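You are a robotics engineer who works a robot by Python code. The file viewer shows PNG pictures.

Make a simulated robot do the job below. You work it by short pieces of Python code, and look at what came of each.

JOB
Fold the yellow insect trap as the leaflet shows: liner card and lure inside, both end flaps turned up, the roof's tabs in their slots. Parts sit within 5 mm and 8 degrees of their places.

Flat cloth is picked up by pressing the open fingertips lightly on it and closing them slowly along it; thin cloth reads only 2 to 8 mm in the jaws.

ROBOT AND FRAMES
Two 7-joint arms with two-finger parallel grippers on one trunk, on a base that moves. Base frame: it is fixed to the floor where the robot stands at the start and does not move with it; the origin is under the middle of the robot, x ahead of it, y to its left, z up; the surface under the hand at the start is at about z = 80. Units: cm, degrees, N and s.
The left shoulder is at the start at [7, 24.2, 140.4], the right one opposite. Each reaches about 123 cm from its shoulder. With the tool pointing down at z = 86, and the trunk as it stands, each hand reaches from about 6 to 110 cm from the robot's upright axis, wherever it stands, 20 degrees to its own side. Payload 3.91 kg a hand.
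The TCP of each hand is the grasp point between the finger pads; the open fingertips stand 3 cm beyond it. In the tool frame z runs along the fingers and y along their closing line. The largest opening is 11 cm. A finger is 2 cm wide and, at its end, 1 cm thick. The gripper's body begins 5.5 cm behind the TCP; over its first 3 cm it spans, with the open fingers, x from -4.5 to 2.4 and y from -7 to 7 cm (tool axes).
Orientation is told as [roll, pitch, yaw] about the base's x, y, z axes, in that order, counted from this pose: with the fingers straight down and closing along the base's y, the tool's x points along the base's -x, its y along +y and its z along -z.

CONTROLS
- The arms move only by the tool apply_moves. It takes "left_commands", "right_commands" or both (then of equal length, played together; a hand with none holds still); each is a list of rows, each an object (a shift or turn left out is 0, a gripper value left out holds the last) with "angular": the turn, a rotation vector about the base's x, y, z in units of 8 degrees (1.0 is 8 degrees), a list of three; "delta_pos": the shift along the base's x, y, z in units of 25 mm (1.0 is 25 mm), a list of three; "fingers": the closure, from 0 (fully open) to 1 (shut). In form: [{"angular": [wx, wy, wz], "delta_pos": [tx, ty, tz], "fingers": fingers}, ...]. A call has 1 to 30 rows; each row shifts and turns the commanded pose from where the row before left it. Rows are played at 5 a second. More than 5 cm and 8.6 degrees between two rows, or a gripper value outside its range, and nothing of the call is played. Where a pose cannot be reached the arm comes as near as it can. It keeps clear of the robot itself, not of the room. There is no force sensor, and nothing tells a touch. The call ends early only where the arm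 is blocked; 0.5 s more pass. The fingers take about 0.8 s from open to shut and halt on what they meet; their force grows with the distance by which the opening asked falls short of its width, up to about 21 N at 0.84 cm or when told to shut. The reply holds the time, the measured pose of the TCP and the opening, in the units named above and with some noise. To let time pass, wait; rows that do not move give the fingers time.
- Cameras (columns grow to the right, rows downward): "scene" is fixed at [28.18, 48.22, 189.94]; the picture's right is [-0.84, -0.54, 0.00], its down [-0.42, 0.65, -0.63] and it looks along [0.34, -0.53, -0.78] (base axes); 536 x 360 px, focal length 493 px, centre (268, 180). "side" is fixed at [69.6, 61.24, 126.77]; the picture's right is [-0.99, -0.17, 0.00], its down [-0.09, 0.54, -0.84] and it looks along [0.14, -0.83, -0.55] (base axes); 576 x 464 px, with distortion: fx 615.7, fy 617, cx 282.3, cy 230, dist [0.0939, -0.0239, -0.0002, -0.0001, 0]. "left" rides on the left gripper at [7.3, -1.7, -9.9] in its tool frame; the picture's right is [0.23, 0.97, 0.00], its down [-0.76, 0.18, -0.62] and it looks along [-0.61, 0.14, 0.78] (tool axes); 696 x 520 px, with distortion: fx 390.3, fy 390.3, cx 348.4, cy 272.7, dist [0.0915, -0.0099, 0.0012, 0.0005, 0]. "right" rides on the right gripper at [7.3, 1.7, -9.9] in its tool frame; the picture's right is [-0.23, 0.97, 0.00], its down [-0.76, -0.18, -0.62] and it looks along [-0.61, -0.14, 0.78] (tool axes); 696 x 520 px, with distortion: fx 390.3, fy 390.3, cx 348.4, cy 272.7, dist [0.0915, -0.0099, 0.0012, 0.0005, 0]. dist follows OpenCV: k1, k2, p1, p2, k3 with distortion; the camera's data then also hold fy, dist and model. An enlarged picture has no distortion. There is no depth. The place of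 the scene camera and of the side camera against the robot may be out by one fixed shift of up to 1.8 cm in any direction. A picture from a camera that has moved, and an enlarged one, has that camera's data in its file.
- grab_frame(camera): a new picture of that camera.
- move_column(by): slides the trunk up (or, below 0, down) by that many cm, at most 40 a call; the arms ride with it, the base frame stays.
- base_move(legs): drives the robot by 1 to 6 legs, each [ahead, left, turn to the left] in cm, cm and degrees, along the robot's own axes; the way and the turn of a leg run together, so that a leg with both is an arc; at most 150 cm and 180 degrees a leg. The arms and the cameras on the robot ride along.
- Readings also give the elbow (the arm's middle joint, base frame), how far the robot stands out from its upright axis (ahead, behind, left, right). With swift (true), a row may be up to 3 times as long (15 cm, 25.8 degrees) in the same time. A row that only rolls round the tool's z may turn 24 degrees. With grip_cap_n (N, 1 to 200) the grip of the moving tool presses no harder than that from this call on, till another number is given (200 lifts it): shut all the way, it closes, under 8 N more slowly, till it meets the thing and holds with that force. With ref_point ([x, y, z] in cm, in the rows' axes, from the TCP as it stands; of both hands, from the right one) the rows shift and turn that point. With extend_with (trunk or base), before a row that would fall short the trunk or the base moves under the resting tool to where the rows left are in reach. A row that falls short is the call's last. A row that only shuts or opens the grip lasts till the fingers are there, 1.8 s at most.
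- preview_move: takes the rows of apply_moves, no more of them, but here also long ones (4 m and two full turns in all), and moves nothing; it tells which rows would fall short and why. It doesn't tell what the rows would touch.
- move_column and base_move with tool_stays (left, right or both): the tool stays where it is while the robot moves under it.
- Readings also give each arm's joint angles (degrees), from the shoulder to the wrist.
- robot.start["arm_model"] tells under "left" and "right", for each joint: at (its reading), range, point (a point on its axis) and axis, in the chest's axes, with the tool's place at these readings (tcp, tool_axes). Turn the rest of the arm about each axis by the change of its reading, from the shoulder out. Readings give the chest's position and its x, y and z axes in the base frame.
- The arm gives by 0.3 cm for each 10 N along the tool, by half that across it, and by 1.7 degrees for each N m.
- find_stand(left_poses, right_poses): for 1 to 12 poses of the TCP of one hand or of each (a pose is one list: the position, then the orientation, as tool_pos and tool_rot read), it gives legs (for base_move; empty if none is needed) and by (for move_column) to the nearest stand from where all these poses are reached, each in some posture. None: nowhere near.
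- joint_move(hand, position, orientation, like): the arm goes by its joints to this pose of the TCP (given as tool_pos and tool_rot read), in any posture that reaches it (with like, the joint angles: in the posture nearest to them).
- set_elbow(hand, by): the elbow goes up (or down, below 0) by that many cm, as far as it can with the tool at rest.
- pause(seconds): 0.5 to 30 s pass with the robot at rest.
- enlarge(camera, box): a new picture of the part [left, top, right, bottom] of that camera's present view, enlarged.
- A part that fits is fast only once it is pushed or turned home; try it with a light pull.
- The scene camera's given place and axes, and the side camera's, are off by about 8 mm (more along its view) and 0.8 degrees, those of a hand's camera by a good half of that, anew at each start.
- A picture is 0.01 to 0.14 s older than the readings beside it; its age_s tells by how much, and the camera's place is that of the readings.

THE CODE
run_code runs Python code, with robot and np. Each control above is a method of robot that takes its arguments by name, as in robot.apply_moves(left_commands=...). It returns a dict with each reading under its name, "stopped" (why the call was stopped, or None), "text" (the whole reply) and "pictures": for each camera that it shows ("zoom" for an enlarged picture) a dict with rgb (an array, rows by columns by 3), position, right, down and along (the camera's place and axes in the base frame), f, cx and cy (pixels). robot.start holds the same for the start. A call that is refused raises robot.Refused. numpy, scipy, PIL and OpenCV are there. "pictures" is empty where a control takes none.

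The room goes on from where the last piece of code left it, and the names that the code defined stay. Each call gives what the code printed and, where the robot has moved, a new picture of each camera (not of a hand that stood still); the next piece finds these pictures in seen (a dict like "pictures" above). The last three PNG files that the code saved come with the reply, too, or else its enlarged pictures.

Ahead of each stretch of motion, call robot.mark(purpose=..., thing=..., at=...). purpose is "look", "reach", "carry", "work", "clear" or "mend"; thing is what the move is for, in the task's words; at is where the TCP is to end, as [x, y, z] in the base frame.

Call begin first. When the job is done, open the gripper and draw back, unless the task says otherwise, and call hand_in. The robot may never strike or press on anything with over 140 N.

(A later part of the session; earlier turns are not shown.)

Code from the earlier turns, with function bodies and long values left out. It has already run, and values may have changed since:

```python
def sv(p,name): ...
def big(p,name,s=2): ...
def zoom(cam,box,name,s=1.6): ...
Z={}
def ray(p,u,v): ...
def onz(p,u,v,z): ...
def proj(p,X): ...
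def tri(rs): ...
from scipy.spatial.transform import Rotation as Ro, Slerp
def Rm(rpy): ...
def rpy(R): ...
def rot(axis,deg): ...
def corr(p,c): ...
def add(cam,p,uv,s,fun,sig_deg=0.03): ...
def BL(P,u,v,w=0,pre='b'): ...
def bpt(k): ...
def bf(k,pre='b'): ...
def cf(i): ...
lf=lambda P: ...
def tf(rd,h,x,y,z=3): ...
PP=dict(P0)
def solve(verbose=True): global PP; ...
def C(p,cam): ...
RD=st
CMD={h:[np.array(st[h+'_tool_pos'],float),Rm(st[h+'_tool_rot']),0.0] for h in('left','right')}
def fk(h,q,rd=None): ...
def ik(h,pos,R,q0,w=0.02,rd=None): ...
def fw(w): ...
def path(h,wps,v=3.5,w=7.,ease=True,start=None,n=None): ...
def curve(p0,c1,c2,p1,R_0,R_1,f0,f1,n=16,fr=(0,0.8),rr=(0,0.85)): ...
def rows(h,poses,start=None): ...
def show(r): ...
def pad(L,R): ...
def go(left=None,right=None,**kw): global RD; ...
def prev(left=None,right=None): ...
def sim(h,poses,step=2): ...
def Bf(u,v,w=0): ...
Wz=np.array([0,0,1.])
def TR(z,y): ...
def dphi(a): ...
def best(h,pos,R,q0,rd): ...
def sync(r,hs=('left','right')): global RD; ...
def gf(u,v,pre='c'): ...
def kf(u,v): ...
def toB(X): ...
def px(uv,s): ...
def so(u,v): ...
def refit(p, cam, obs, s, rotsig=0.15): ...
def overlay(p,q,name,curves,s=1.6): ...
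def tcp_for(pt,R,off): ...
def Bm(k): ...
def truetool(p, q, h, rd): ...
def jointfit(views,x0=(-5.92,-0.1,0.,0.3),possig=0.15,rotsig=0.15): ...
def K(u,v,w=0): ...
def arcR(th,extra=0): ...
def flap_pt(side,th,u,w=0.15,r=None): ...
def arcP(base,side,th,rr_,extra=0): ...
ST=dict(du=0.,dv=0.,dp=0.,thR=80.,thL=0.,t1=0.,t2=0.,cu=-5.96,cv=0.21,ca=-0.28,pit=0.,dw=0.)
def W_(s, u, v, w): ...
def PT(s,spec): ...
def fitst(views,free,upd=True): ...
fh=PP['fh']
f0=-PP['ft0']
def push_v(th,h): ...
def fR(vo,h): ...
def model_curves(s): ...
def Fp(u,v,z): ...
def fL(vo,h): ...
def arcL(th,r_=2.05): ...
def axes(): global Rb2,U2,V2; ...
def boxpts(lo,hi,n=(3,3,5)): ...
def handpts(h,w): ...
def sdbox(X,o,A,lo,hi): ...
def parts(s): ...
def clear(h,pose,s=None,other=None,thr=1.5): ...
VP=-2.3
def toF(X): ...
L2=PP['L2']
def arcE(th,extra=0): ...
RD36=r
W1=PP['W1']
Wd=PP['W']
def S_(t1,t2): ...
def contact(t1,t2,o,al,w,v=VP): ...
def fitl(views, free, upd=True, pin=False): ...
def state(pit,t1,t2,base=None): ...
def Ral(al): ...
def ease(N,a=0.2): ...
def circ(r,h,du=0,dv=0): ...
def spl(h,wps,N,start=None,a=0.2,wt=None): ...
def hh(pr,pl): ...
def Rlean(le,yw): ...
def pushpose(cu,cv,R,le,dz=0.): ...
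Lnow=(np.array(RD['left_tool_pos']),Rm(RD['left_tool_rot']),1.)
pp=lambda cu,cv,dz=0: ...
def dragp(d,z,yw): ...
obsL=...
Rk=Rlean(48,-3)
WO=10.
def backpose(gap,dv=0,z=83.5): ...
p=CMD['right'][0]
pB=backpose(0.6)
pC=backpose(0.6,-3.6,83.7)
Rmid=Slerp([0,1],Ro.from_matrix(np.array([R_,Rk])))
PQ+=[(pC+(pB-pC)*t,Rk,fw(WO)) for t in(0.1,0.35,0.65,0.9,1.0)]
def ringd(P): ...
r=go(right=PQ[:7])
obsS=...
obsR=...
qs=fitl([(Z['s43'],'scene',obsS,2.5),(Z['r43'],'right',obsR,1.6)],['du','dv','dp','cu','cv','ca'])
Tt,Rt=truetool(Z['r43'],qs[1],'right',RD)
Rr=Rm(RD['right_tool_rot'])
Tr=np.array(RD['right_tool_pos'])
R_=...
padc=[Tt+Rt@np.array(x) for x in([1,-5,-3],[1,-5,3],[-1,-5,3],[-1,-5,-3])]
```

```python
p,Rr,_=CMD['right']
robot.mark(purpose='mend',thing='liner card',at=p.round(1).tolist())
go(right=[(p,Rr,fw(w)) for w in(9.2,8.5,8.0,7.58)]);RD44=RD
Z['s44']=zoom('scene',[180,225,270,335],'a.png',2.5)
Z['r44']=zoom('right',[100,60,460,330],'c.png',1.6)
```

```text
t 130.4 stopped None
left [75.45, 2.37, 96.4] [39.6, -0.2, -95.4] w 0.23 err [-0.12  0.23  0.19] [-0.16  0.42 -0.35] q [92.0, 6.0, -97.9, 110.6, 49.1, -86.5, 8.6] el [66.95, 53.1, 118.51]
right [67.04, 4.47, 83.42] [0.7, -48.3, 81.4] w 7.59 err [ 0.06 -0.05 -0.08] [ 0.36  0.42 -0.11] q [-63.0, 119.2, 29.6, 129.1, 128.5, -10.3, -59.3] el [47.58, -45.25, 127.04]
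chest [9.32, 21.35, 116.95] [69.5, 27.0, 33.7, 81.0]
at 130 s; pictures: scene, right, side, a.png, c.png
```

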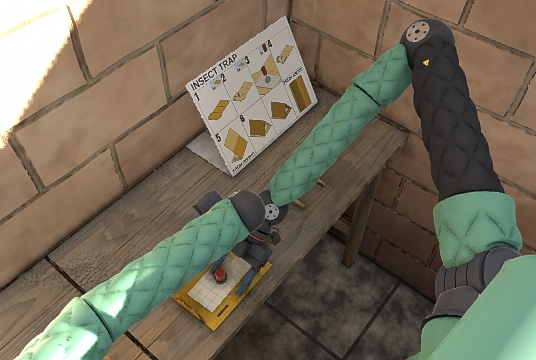

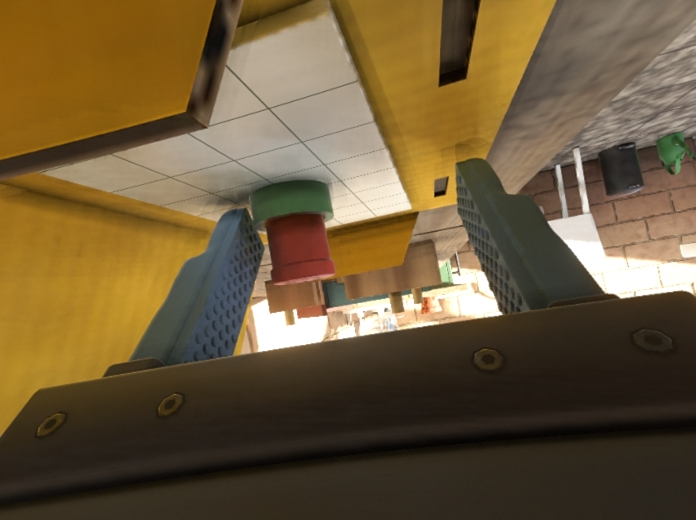

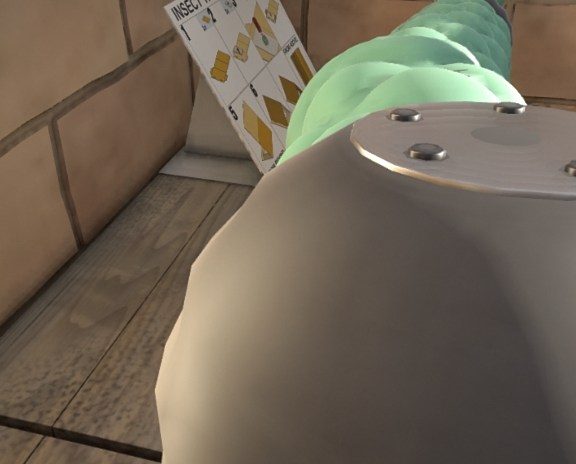

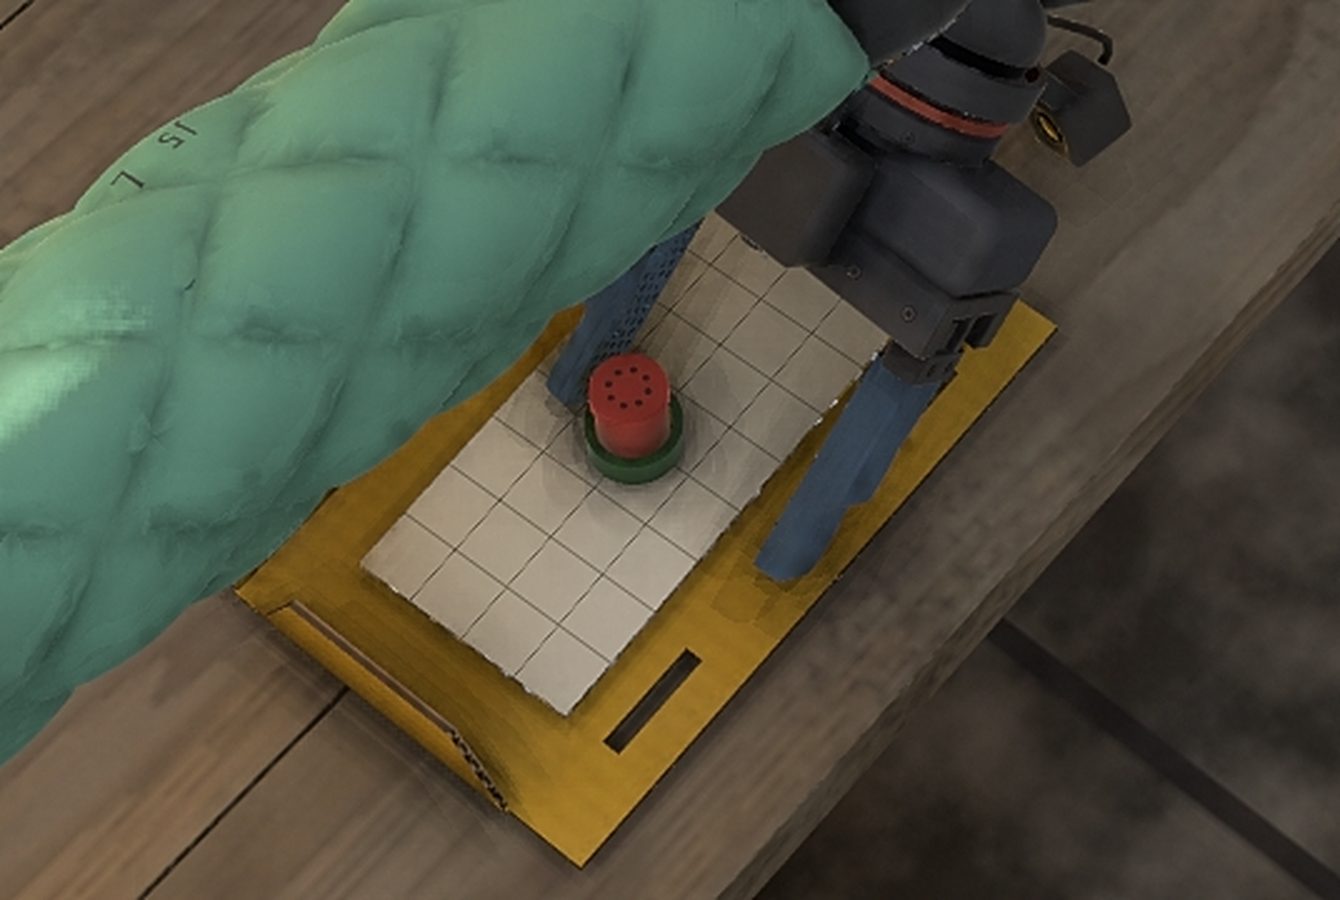

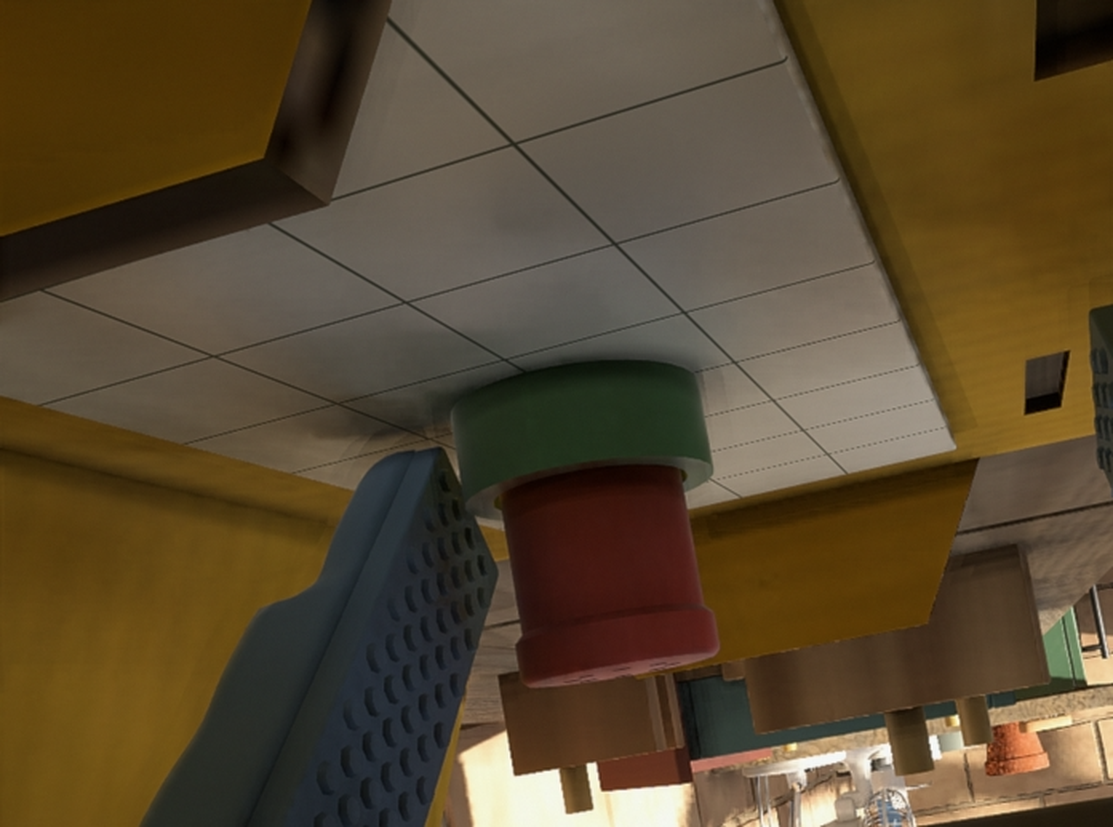

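```python
obsS=[(('F',-PP['Lf'],Wd),(581,867)),(('F',-PP['Lf'],-Wd),(1058,328)),(('F',-PP['s1'],PP['sv1']),(618,753)),(('F',-PP['s0'],PP['sv1']),(603,742)),(('F',-PP['s1'],PP['sv0']),(702,659)),(('F',-PP['s0'],PP['sv0']),(688,649)),(('F',0,Wd),(236,592)),
(('K',4,8),(359,564)),(('K',-4,8),(567,714)),(('K',2,8),(411,601)),(('K',0,8),(462,638)),(('K',-2,8),(515,675)),(('K',0,6),(507,587)),(('K',0,4),(551,537)),(('K',0,-6),(761,298)),(('K',-2,-6),(812,332))]
obsR=[(('K',-2,-6),(514,145)),(('K',-2,-4),(616,243)),(('K',-2,-2),(685,313)),(('K',-2,0),(735,362)),(('K',0,-4),(407,302)),(('K',0,-2),(503,359)),(('K',2,-4),(215,357)),(('K',2,-2),(336,404)),(('K',-2,8),(847,472)),(('K',0,8),(741,496)),
(('F',-PP['s0'],-PP['sv0']),(1035,80)),(('F',-PP['s0'],PP['sv0']),(1026,360)),(('F',-PP['s1'],PP['sv0']),(1070,350)),(('F',-PP['s0'],PP['sv1']),(1025,415)),(('F',-PP['s1'],PP['sv1']),(1061,407))]
qs=fitl([(Z['s44'],'scene',obsS,2.5),(Z['r44'],'right',obsR,1.6)],['du','dv','dp','cu','cv','ca']);axes()
_=fitl([(Z['s44'],'scene',obsS,2.5)],['du','dv','dp','cu','cv','ca'],upd=False)
# where the holder stood on the floor before (true tool from right camera was about the reading)
print('old hold in old floor frame', (rot(Wz,PP['ba']+0.8).T@(np.array(RD36['right_tool_pos'])-Bf(-0.03,0.09,-.15))))
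Rh=Rlean(42,-1)
def holdp(u,v,z): X=Fp(u,v,z)-Rh@[1,0,3];X[2]=z;return X
p,Rr,_=CMD['right'];Rm2=Slerp([0,1],Ro.from_matrix(np.array([Rr,Rh])))
sR=lambda t:Rm2(t).as_matrix()
ph=holdp(-13.85,-10.3,82.6);print(toF(ph))
PH=[(p+Wz*.05,Rr,fw(8.6)),(p+Wz*.12+U2*.05-V2*.15,Rr,fw(8.6)),(p+Wz*.3+U2*.05-V2*1.1,Rr,fw(8.6)),(p+Wz*.5-V2*2.6,sR(.05),fw(8.6)),(p+Wz*.7-U2*.4-V2*3.9,sR(.1),fw(7)),(p+Wz*.8-U2*1.5-V2*4.5,sR(.2),fw(4.2)),(p+Wz*.85-U2*2.9-V2*4.8,sR(.3),fw(1.5)),(p+Wz*.9-U2*4.2-V2*5.3,sR(.45),1.),(p+Wz*.9-U2*5.1-V2*6.3,sR(.6),1.),(p+Wz*.9-U2*5.5-V2*7.8,sR(.8),1.),(ph+Wz*1.7+V2*.8,sR(.95),1.),(ph+Wz*1.3+V2*.15,Rh,1.),(ph+Wz*.8,Rh,1.),(ph+Wz*.4,Rh,1.),(ph+Wz*.1,Rh,1.),(ph,Rh,1.)]
for i,P in enumerate(PH):
    Pl=(P[0],P[1],PH[max(i-2,0)][2])
    print(toF(P[0]).round(1),ringd(P),hh(P,Lnow),{k:v for k,v in clear('right',Pl,ST,thr=1.5).items() if 'card' not in k and 'table' not in k and 'lure' not in k})
sim('right',PH,5);print(robot.preview_move(right_commands=rows('right',PH))['text'])
```

```text
{'du': (-1.0, 0.04), 'dv': (0.79, 0.04), 'dp': (1.41, 0.12), 'cu': (-6.13, 0.01), 'cv': (0.11, 0.02), 'ca': (1.69, 0.1)} rms 0.55 [array([-0.13, -0.25, -0.  ,  0.22,  0.05,  0.08])]
{'du': (-1.02, 0.04), 'dv': (0.78, 0.05), 'dp': (1.33, 0.16), 'cu': (-6.08, 0.04), 'cv': (0.1, 0.03), 'ca': (2.01, 0.26)} rms 0.42 []
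old hold in old floor frame [-13.88 -11.28   3.22]
[-13.87 -11.56   2.65]
[-8.4 -1.4  3.6] 0.65 {'body|body': 2.1} {}
[-8.4 -1.6  3.7] 0.71 {'body|body': 2.2} {}
[-8.4 -2.5  3.9] 0.76 {'body|body': 2.7} {}
[-8.4 -4.   4.1] 1.14 {} {}
[-8.8 -5.3  4.3] 1.41 {} {}
[-9.9 -5.9  4.4] 1.88 {} {}
[-11.3  -6.2   4.4] 3.39 {} {}
[-12.6  -6.7   4.5] 5.26 {} {}
[-13.5  -7.7   4.5] 6.61 {} {}
[-13.9  -9.2   4.5] 7.93 {} {}
[-13.9 -10.8   4.4] 9.08 {} {}
[-13.9 -11.4   4. ] 9.6 {} {}
[-13.9 -11.6   3.5] 9.72 {} {}
[-13.9 -11.6   3.1] 9.72 {} {}
[-13.9 -11.6   2.8] 9.72 {} {}
[-13.9 -11.6   2.7] 9.72 {} {}
0 [66.98  4.52 83.55] [-65. 119.  31. 128. 129. -11. -60.] 0.0 el [ 47.8  -45.85 126.04]
5 [65.09  0.17 84.3 ] [-59. 113.  27. 129. 126. -17. -61.] 0.0 el [ 42.48 -49.22 125.65]
10 [60.73 -4.34 84.3 ] [-45. 109.  12. 133. 119. -21. -59.] 0.0 el [ 37.27 -51.35 127.36]
15 [60.66 -5.13 82.6 ] [-48. 109.  12. 132. 119. -21. -60.] 0.0 el [ 37.31 -51.52 126.43]
every row is in reach
at 130 s; pictures: scene, side
```

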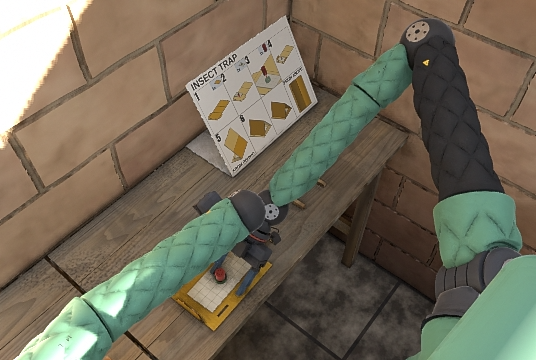

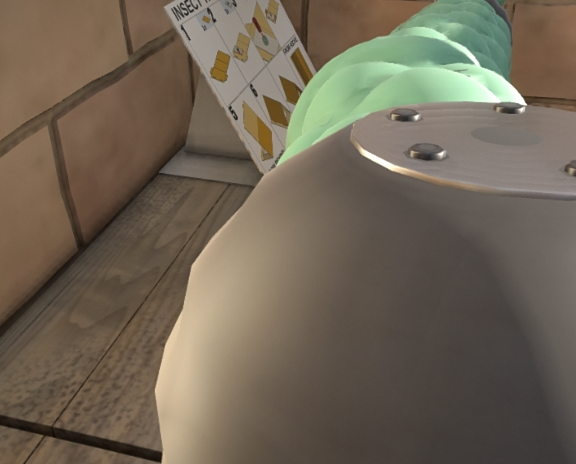

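```python
dvv=-V2*0.25
PH2=[(p_+dvv*min(1,max(0,(i-7)/4)),R_,f_) for i,(p_,R_,f_) in enumerate(PH)]
robot.mark(purpose='reach',thing='floor of the trap',at=PH2[-1][0].round(1).tolist())
go(right=PH2);RD45=RD
Z['s45']=zoom('scene',[180,225,270,335],'a.png',2.5)
Z['r45']=zoom('right',[200,130,420,350],'c.png',1.6)
Z['l45']=zoom('left',[0,0,480,360],'b.png',1.6)
```

```text
t 134.0 stopped None
left [75.39, 2.36, 96.45] [39.8, -0.2, -95.2] w 0.23 err [-0.18  0.22  0.24] [-0.18  0.22 -0.15] q [91.9, 6.0, -98.0, 110.5, 48.8, -86.3, 8.5] el [67.22, 53.1, 118.58]
right [60.53, -5.33, 83.11] [-0.2, -42.2, 83.9] w 0.01 err [-0.1   0.05  0.51] [ 0.18 -0.17 -0.24] q [-43.7, 108.6, 8.5, 133.2, 118.7, -19.8, -60.2] el [36.59, -51.13, 127.58]
chest [9.13, 21.31, 117.3] [69.3, 27.0, 33.7, 85.6]
at 134 s; pictures: scene, right, side, a.png, c.png, b.png
```

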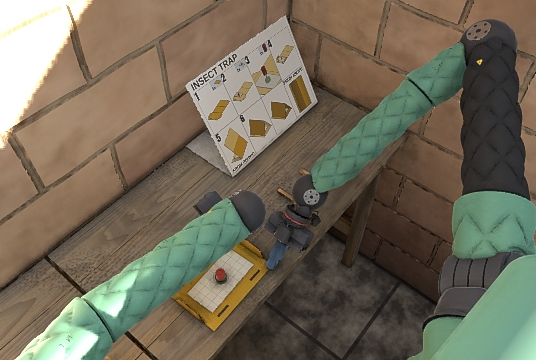

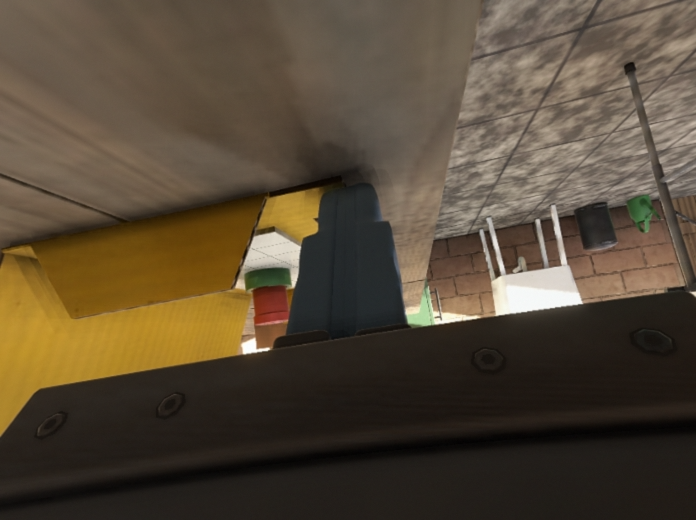

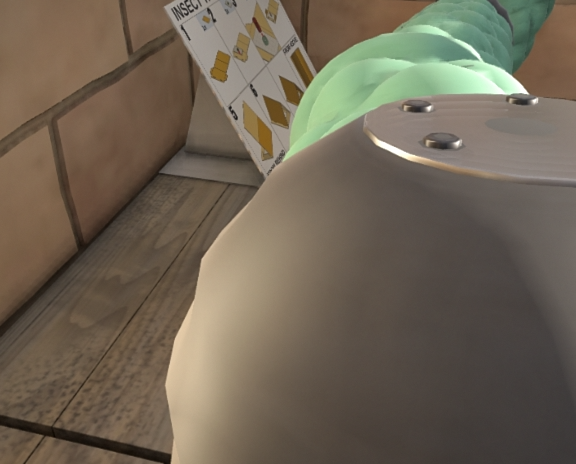

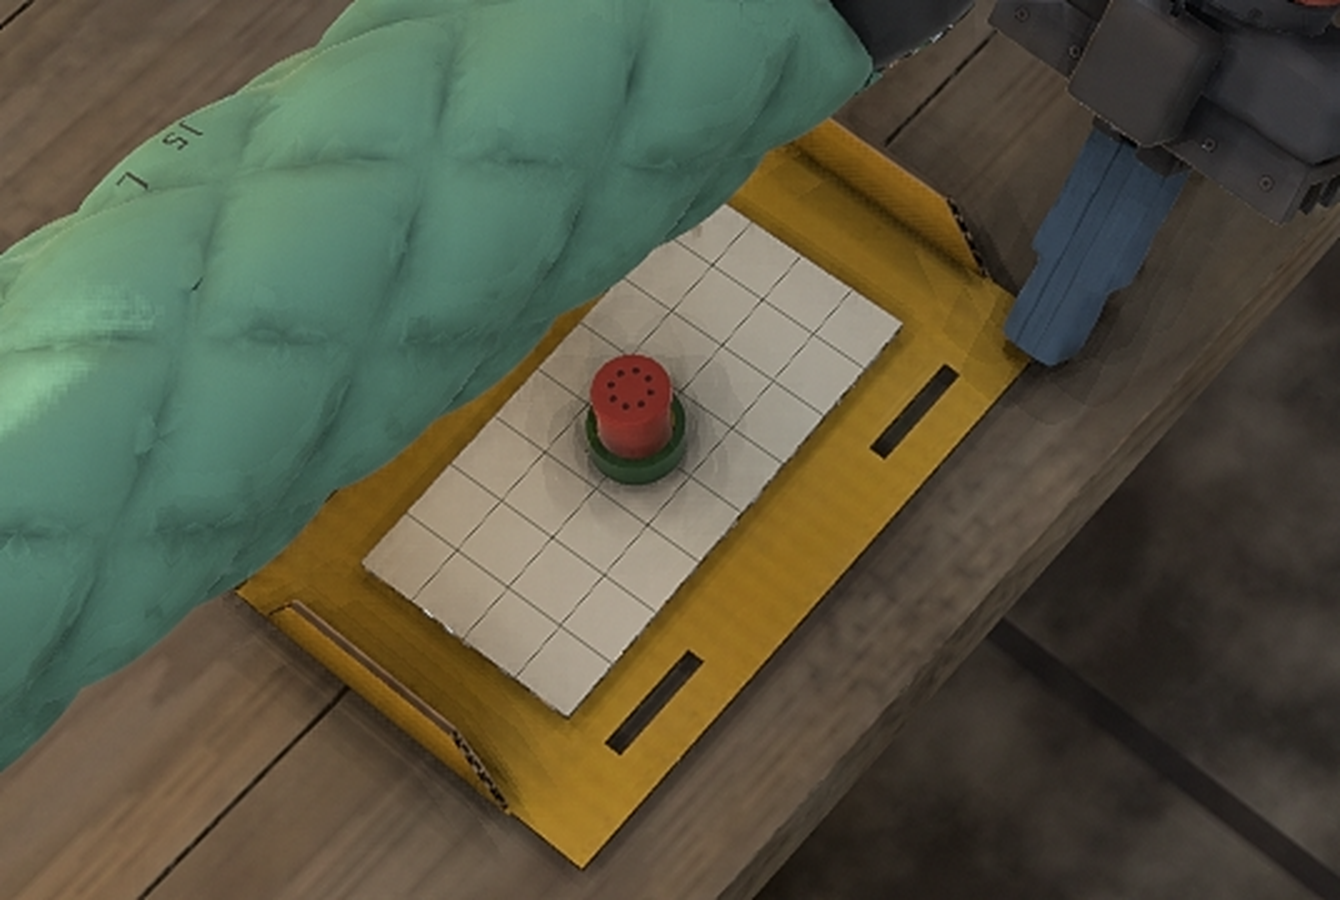

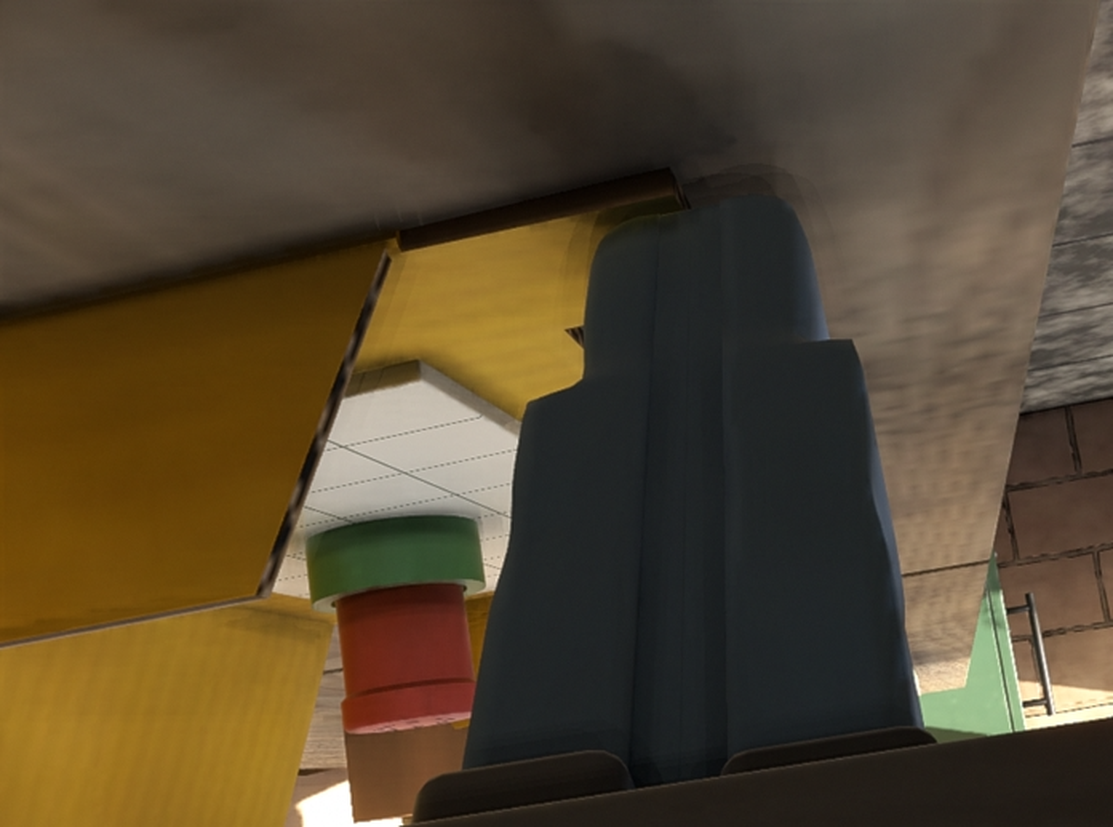

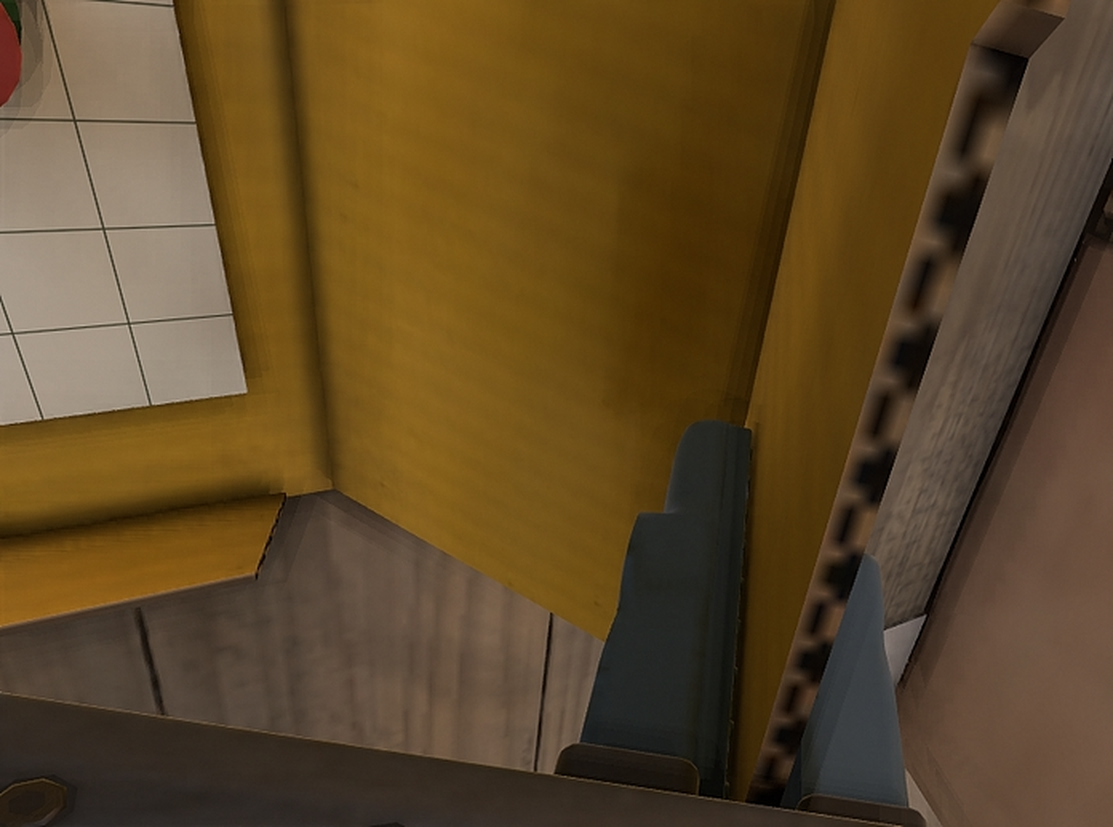

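```python
obsS=[(('F',-PP['Lf'],Wd),(583,868)),(('F',-PP['s1'],PP['sv1']),(620,754)),(('F',-PP['s0'],PP['sv1']),(605,743)),(('F',-PP['s1'],PP['sv0']),(704,660)),(('F',-PP['s0'],PP['sv0']),(690,650)),(('F',0,Wd),(238,593)),
(('F',-PP['s1'],-PP['sv0']),(884,458)),(('F',-PP['s0'],-PP['sv0']),(870,448)),(('F',-PP['s1'],-PP['sv1']),(959,373)),(('F',-PP['s0'],-PP['sv1']),(945,364)),
(('K',4,8),(361,565)),(('K',-4,8),(569,715)),(('K',-4,-8),(903,324)),(('K',0,8),(464,639)),(('K',0,6),(509,588)),(('K',0,4),(553,538)),(('K',0,-6),(763,299)),(('K',-2,-6),(814,333))]
obsL=[(('F',0,-Wd),(332,489)),(('K',4,-8),(247,392)),(('K',4,-6),(232,315)),(('K',4,-4),(215,225)),(('K',4,-2),(196,122)),(('K',2,-8),(149,405)),(('K',2,-6),(129,323)),(('K',2,-4),(104,229)),(('K',2,-2),(75,120)),(('K',0,-8),(43,419)),(('K',0,-6),(13,332)),
((('1',0,-W1,.15),('1',10,-W1,.15)),(608,641)),((('F',0,-8),('F',0,0)),(283,3)),(('2',L2,PP['tv0'],.15),(971,43)),(('2',L2,PP['tv0'],-.15),(1029,57)),(('R',f0,fh,.15),(256,575))]
qs=fitl([(Z['s45'],'scene',obsS,2.5),(Z['l45'],'left',obsL,1.6)],['du','dv','dp','cu','cv','ca','t1','t2','thR']);axes()
Rl=Rm(RD['left_tool_rot']);Tl=np.array(RD['left_tool_pos']);print('ridge in tool',Rl.T@(PT(ST,('2',0,VP,0))-Tl),'TCP',toF(Tl))
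VP=float(toF(CMD['left'][0])[1]);S0=4.0
def outer(t1,t2,al,w,s0=None):
    s0=s0 or S0;s=S_(t1,t2);R=Ral(al);ps=t1+t2-(90-al)
    if ps<=90: return tcp_for(PT(s,('2',s0,VP,-.15)),R,(0,w/2,3)),R
    return tcp_for(PT(s,('2',s0-0.65-0.35*np.radians(ps-90),VP,-.15-0.35)),R,(0,w/2+0.65,2.65)),R
t10=ST['t1'];t20=130-t10
p0,_=outer(t10,t20,-40,0.27);offB=CMD['left'][0]-p0;print('off',Rb2.T@offB)
PS=[]
N=20;tt=ease(N,0.25)
for i,t in enumerate(tt):
    t1=t10+(97-t10)*t;t2=t20+(105-t20)*t;al=np.interp(t,[0,0.08,1],[-40,-40,-11])
    wf=lambda k:float(np.interp(k,[0,1,2,3,4,5,6,7,8,9],[0.27,0.5,1.3,2.6,4.1,5.6,7.0,8.2,9.0,9.3]))
    w=wf(i+1);p,R=outer(t1,t2,al,w);PS.append((p+offB,R,fw(wf(i+1.7))))
    s=S_(t1,t2);e=R.T@(PT(s,('2',L2,VP,.15))-p)
    c=clear('left',(p,R,fw(w)),s,other=CMD['right'],thr=2);print(round(t1),round(t2),round(al),round(w,1),toF(p).round(1),'edge in tool',e[1:].round(1),{k:v for k,v in c.items() if k!='f+:p2'})
sim('left',PS,5);print(robot.preview_move(left_commands=rows('left',PS))['text'])
```

```text
{'du': (-1.09, 0.04), 'dv': (0.79, 0.04), 'dp': (1.42, 0.11), 'cu': (-6.06, 0.02), 'cv': (0.1, 0.02), 'ca': (1.71, 0.13), 't1': (67.26, 0.37), 't2': (62.23, 0.56), 'thR': (87.22, 0.89)} rms 0.66 [array([-0.07,  0.33,  0.05,  0.4 ,  0.12,  0.03])]
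ridge in tool [ 0.56 -0.08  6.99] TCP [ 0.24 -2.82 16.5 ]
off [ 0.28  0.   -0.19]
67 63 -40 0.5 [ 0.  -3.  16.4] edge in tool [-0.1 -4.8] {'f-:p2': 0.14, 'body:p2': 0.72, 'hands': 9.7}
68 64 -40 1.3 [-0.5 -3.  16.1] edge in tool [ 0.1 -4.8] {'f-:p2': 0.75, 'body:p2': 0.74, 'hands': 9.5}
69 65 -40 2.6 [-1.3 -3.  15.7] edge in tool [ 0.4 -4.7] {'f-:p2': 1.73, 'body:p2': 0.8, 'hands': 9.1}
70 67 -39 4.1 [-2.3 -3.  15.2] edge in tool [ 0.6 -4.7] {'body:p2': 0.81, 'hands': 8.8}
72 70 -37 5.6 [-3.4 -3.  14.7] edge in tool [ 0.5 -4.5] {'body:p2': 0.99, 'hands': 8.7}
74 73 -35 7.0 [-4.6 -3.  14.3] edge in tool [ 0.4 -4.1] {'body:p2': 1.32, 'hands': 8.7}
76 75 -33 8.2 [-5.7 -3.  14. ] edge in tool [ 0.1 -3.7] {'body:p2': 1.71, 'hands': 8.7}
78 78 -31 9.0 [-6.5 -3.  13.8] edge in tool [-0.3 -3.2] {'hands': 8.7}
80 81 -29 9.3 [-7.2 -3.  13.7] edge in tool [-0.8 -2.6] {'hands': 8.7}
82 84 -27 9.3 [-7.7 -3.  13.6] edge in tool [-1.4 -1.9] {'hands': 8.6}
84 87 -25 9.3 [-8.2 -3.  13.5] edge in tool [-2.  -1.1] {'hands': 8.6}
86 90 -23 9.3 [-8.6 -3.  13.4] edge in tool [-2.4 -0.3] {'hands': 8.6}
88 92 -20 9.3 [-9.  -3.  13.3] edge in tool [-2.8  0.6] {'f-:p2': 1.89, 'hands': 8.6}
90 95 -18 9.3 [-9.4 -3.  13.2] edge in tool [-3.   1.5] {'f-:p2': 1.66, 'hands': 8.6}
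92 98 -16 9.3 [-9.7 -3.  13. ] edge in tool [-3.1  2.5] {'f-:p2': 1.54, 'hands': 8.7}
94 100 -14 9.3 [-10.   -3.   12.9] edge in tool [-3.1  3.3] {'f-:p2': 1.52, 'hands': 8.7}
95 102 -13 9.3 [-10.2  -3.   12.8] edge in tool [-3.1  4. ] {'f-:p2': 1.7, 'hands': 8.7}
96 104 -12 9.3 [-10.3  -3.   12.8] edge in tool [-3.   4.5] {'hands': 8.7}
97 105 -11 9.3 [-10.4  -3.   12.8] edge in tool [-2.9  4.8] {'hands': 8.7}
97 105 -11 9.3 [-10.4  -3.   12.8] edge in tool [-2.9  4.9] {'hands': 8.7}
0 [75.42  2.15 96.13] [ 91.   6. -99. 109.  48. -85.   8.] 0.0 el [ 66.45  52.6  118.25]
5 [70.85  2.55 94.07] [ 90.   6. -98. 112.  52. -87.  10.] 0.0 el [ 66.45  52.63 116.68]
10 [67.28  2.86 93.29] [ 88.   6. -96. 113.  61. -89.   9.] 0.0 el [ 66.36  52.91 115.1 ]
15 [65.49  3.02 92.66] [ 86.   6. -93. 112.  70. -89.   6.] 0.0 el [ 66.23  53.14 113.37]
19 [65.05  3.06 92.51] [ 85.   6. -93. 111.  73. -89.   5.] 0.0 el [ 66.18  53.18 112.79]
every row is in reach
at 134 s; pictures: scene, side
```

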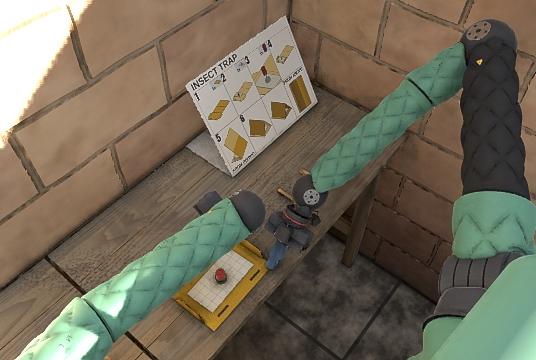

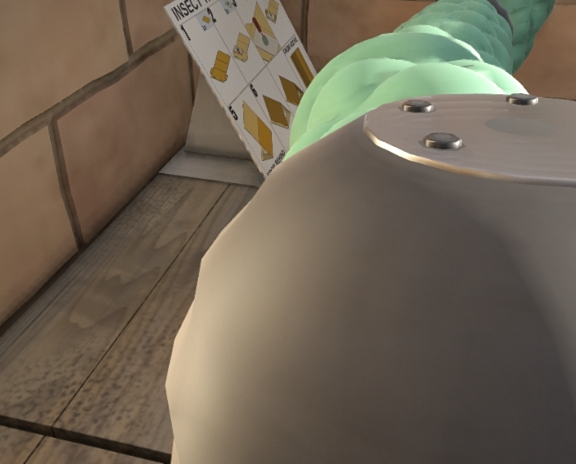

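```python
robot.mark(purpose='work',thing='roof',at=PS[-1][0].round(1).tolist())
go(left=PS);RD46=RD
Z['s46']=zoom('scene',[170,205,300,340],'a.png',2.5)
Z['r46']=zoom('right',[0,130,420,440],'c.png',1.6)
Z['l46']=zoom('left',[0,0,696,420],'b.png',1.6)
```

```text
t 138.4 stopped None
left [64.91, 3.11, 92.92] [11.7, 0.2, -95.0] w 9.32 err [-0.14  0.05  0.41] [ 0.14 -0.71 -0.02] q [85.7, 6.4, -92.3, 112.9, 73.0, -90.5, 6.7] el [66.58, 53.56, 113.3]
right [60.53, -5.32, 83.12] [-0.1, -42.4, 83.9] w 0.01 err [-0.1   0.06  0.52] [ 0.39 -0.12 -0.18] q [-44.3, 107.9, 9.4, 133.1, 118.2, -20.4, -59.8] el [36.28, -51.73, 127.32]
chest [9.1, 21.25, 117.37] [69.6, 27.0, 33.7, 85.7]
at 138 s; pictures: scene, left, side, a.png, c.png, b.png
```

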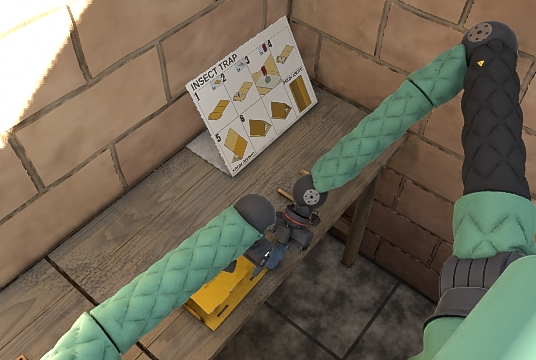

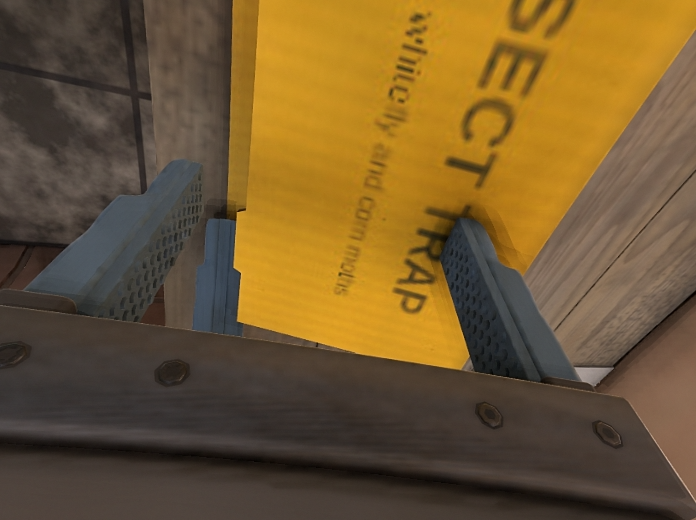

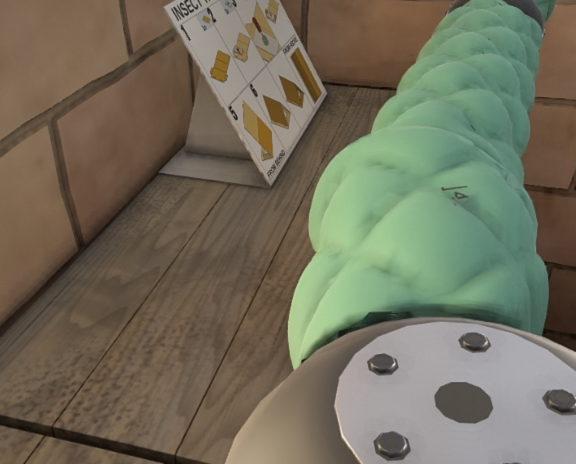

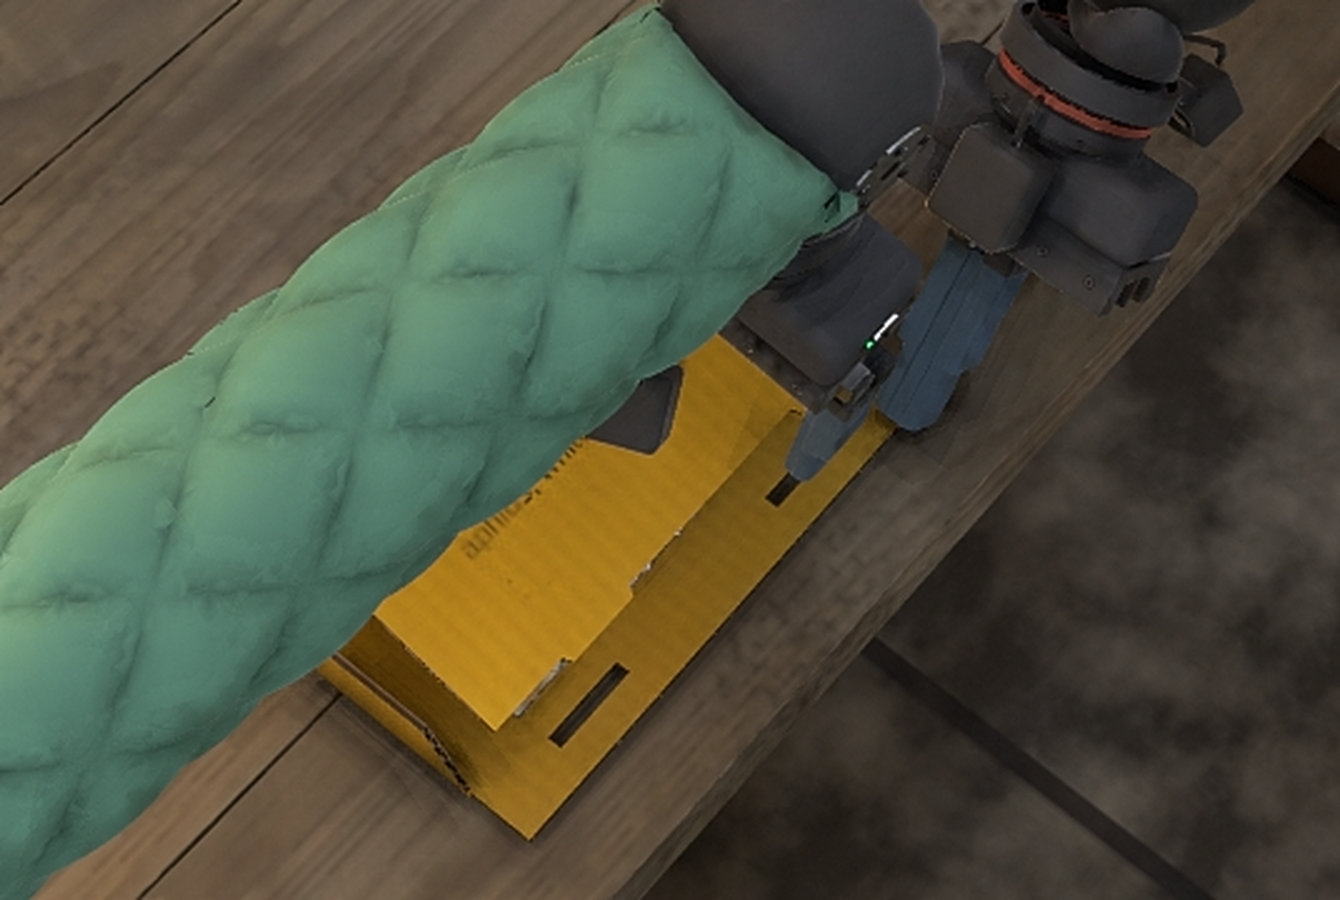

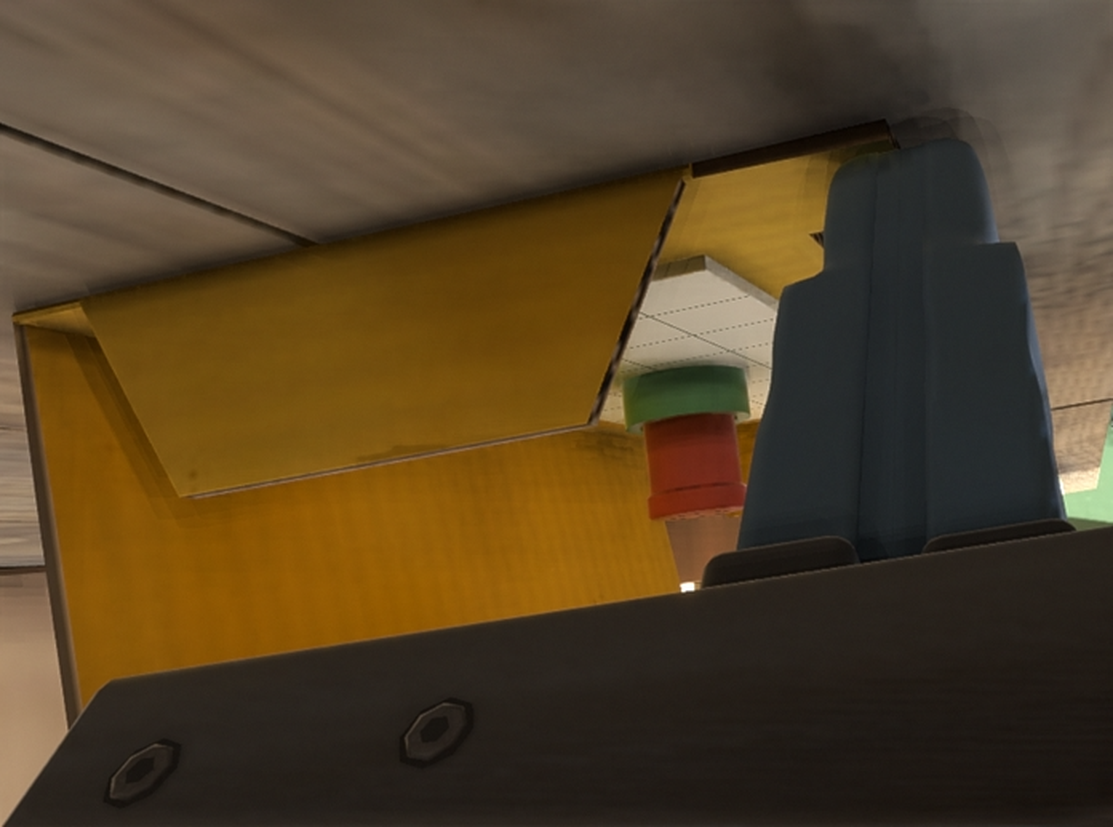

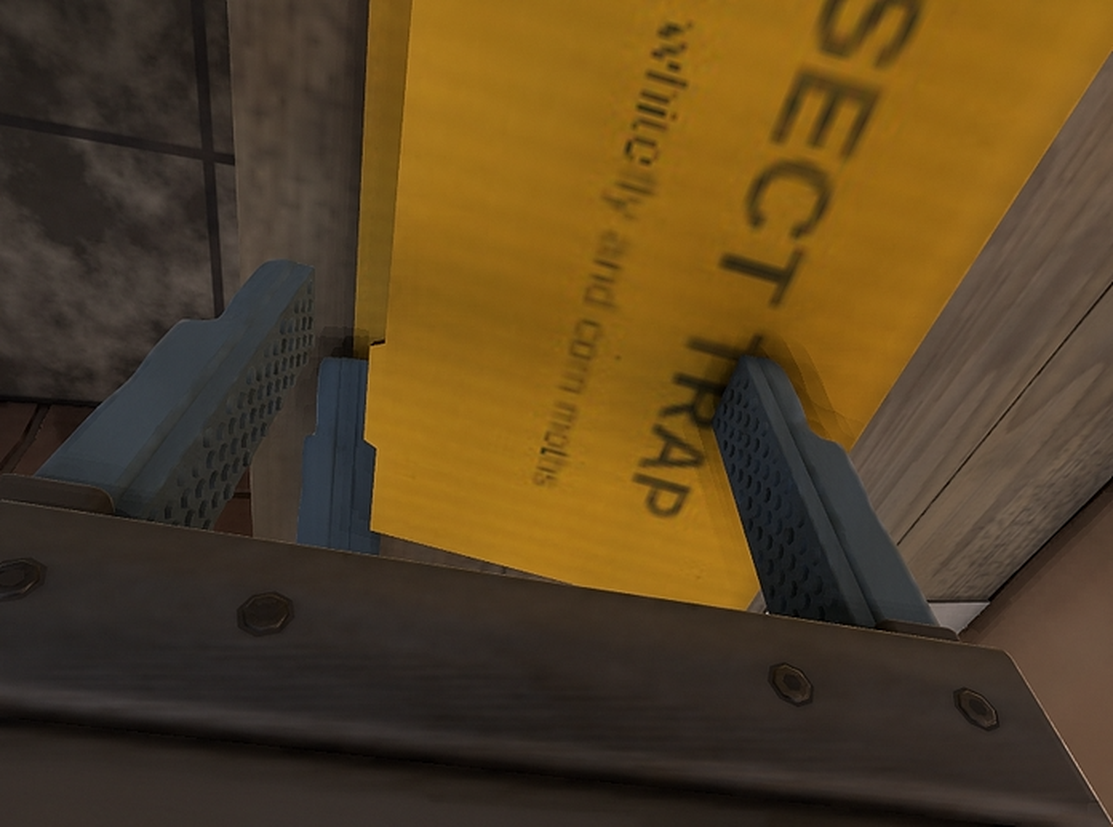

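```python
tl=PP['tl']
obsS=[(('F',-PP['Lf'],Wd),(530,840)),(('F',-PP['s1'],PP['sv1']),(561,746)),(('F',-PP['s0'],PP['sv1']),(548,738)),(('F',-PP['s1'],PP['sv0']),(630,670)),(('F',-PP['s0'],PP['sv0']),(618,662)),(('F',-PP['s1'],-PP['sv0']),(776,506)),(('F',-PP['s0'],-PP['sv0']),(765,498)),
(('2',L2,W1,-.15),(496,728)),((('2',0,W1,-.15),('2',L2,W1,-.15)),(376,612))]
obsL=[(('2',L2,-W1,-.15),(372,530)),(('2',L2,-PP['tv0'],-.15),(385,343)),(('2',L2+tl,-PP['tv1'],-.15),(369,346)),(('2',L2+tl,-PP['tv2'],-.15),(364,439)),(('2',L2,-PP['tv3'],-.15),(376,449)),((('2',L2,-3,-.15),('2',L2,3,-.15)),(411,3)),
((('2',0,-3,-.15),('2',0,3,-.15)),(1110,42)),((('2',0,-3,-.15),('2',0,3,-.15)),(852,448)),((('F',-PP['Lf'],-8),('F',-PP['Lf'],3)),(369,3)),((('F',-PP['Lf'],-8),('F',-PP['Lf'],3)),(356,320)),((('2',3,-W1,-.15),('2',L2,-W1,-.15)),(575,586))]
obsR=[(('F',-PP['Lf'],-Wd,-.15),(885,120)),(('F',-PP['fr1'],-Wd,-.15),(691,163)),(('F',-PP['fr1'],-Wd,.15),(692,178)),(('F',0,-Wd,-.15),(13,315)),((('1',0,-W1,-.15),('1',6,-W1,-.15)),(68,728)),((('1',0,-W1,.15),('1',6,-W1,.15)),(82,710)),((('1',0,W1,.15),('1',8,W1,.15)),(679,590)),(('K',-4,-8),(705,268)),(('K',-2,-6),(694,339))]
ST.update(t1=97.,t2=103.)
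qs=fitl([(Z['s46'],'scene',obsS,2.5),(Z['l46'],'left',obsL,1.6),(Z['r46'],'right',obsR[:8],1.6)],['du','dv','dp','t1','t2']);axes()
overlay(Z['s46'],qs[0],'a.png',model_curves(ST),2.5);overlay(Z['l46'],qs[1],'b.png',[c for c in model_curves(ST) if c[1]==(255,0,0)],1.6)
Tt,Rt=truetool(Z['l46'],qs[1],'left',RD);Rl=Rm(RD['left_tool_rot']);Tl=np.array(RD['left_tool_pos'])
def in2(X,s=None):
    s=s or ST;o=PT(s,('2',0,0,0));A=np.stack([PT(s,('2',1,0,0))-o,PT(s,('2',0,1,0))-o,PT(s,('2',0,0,1))-o],1);return A.T@(X-o)
for T_,R_ in((Tt,Rt),(Tl,Rl)): print('corner',in2(T_+R_@[0,9.32/2,3]),'round',in2(T_+R_@[0,9.32/2+.65,2.65]),'inner',in2(T_+R_@[0,-9.32/2,3]))
print('edge',toF(PT(ST,('2',L2,0,0))))
```

```text
{'du': (-1.05, 0.04), 'dv': (0.67, 0.05), 'dp': (0.82, 0.14), 't1': (98.15, 0.18), 't2': (101.79, 0.37)} rms 1.17 [array([ 0.09,  0.31,  0.04,  0.21, -0.26,  0.25]), array([-0.27, -0.17, -0.2 ,  0.11,  0.32,  0.43])]
corner [ 3.46 -2.94 -0.57] round [ 2.77 -2.94 -0.82] inner [12.68 -2.97 -1.92]
corner [ 3.5  -2.91 -0.3 ] round [ 2.81 -2.91 -0.55] inner [12.72 -3.   -1.64]
edge [-12.78   0.     7.88]
at 138 s; pictures: a.png, b.png
```

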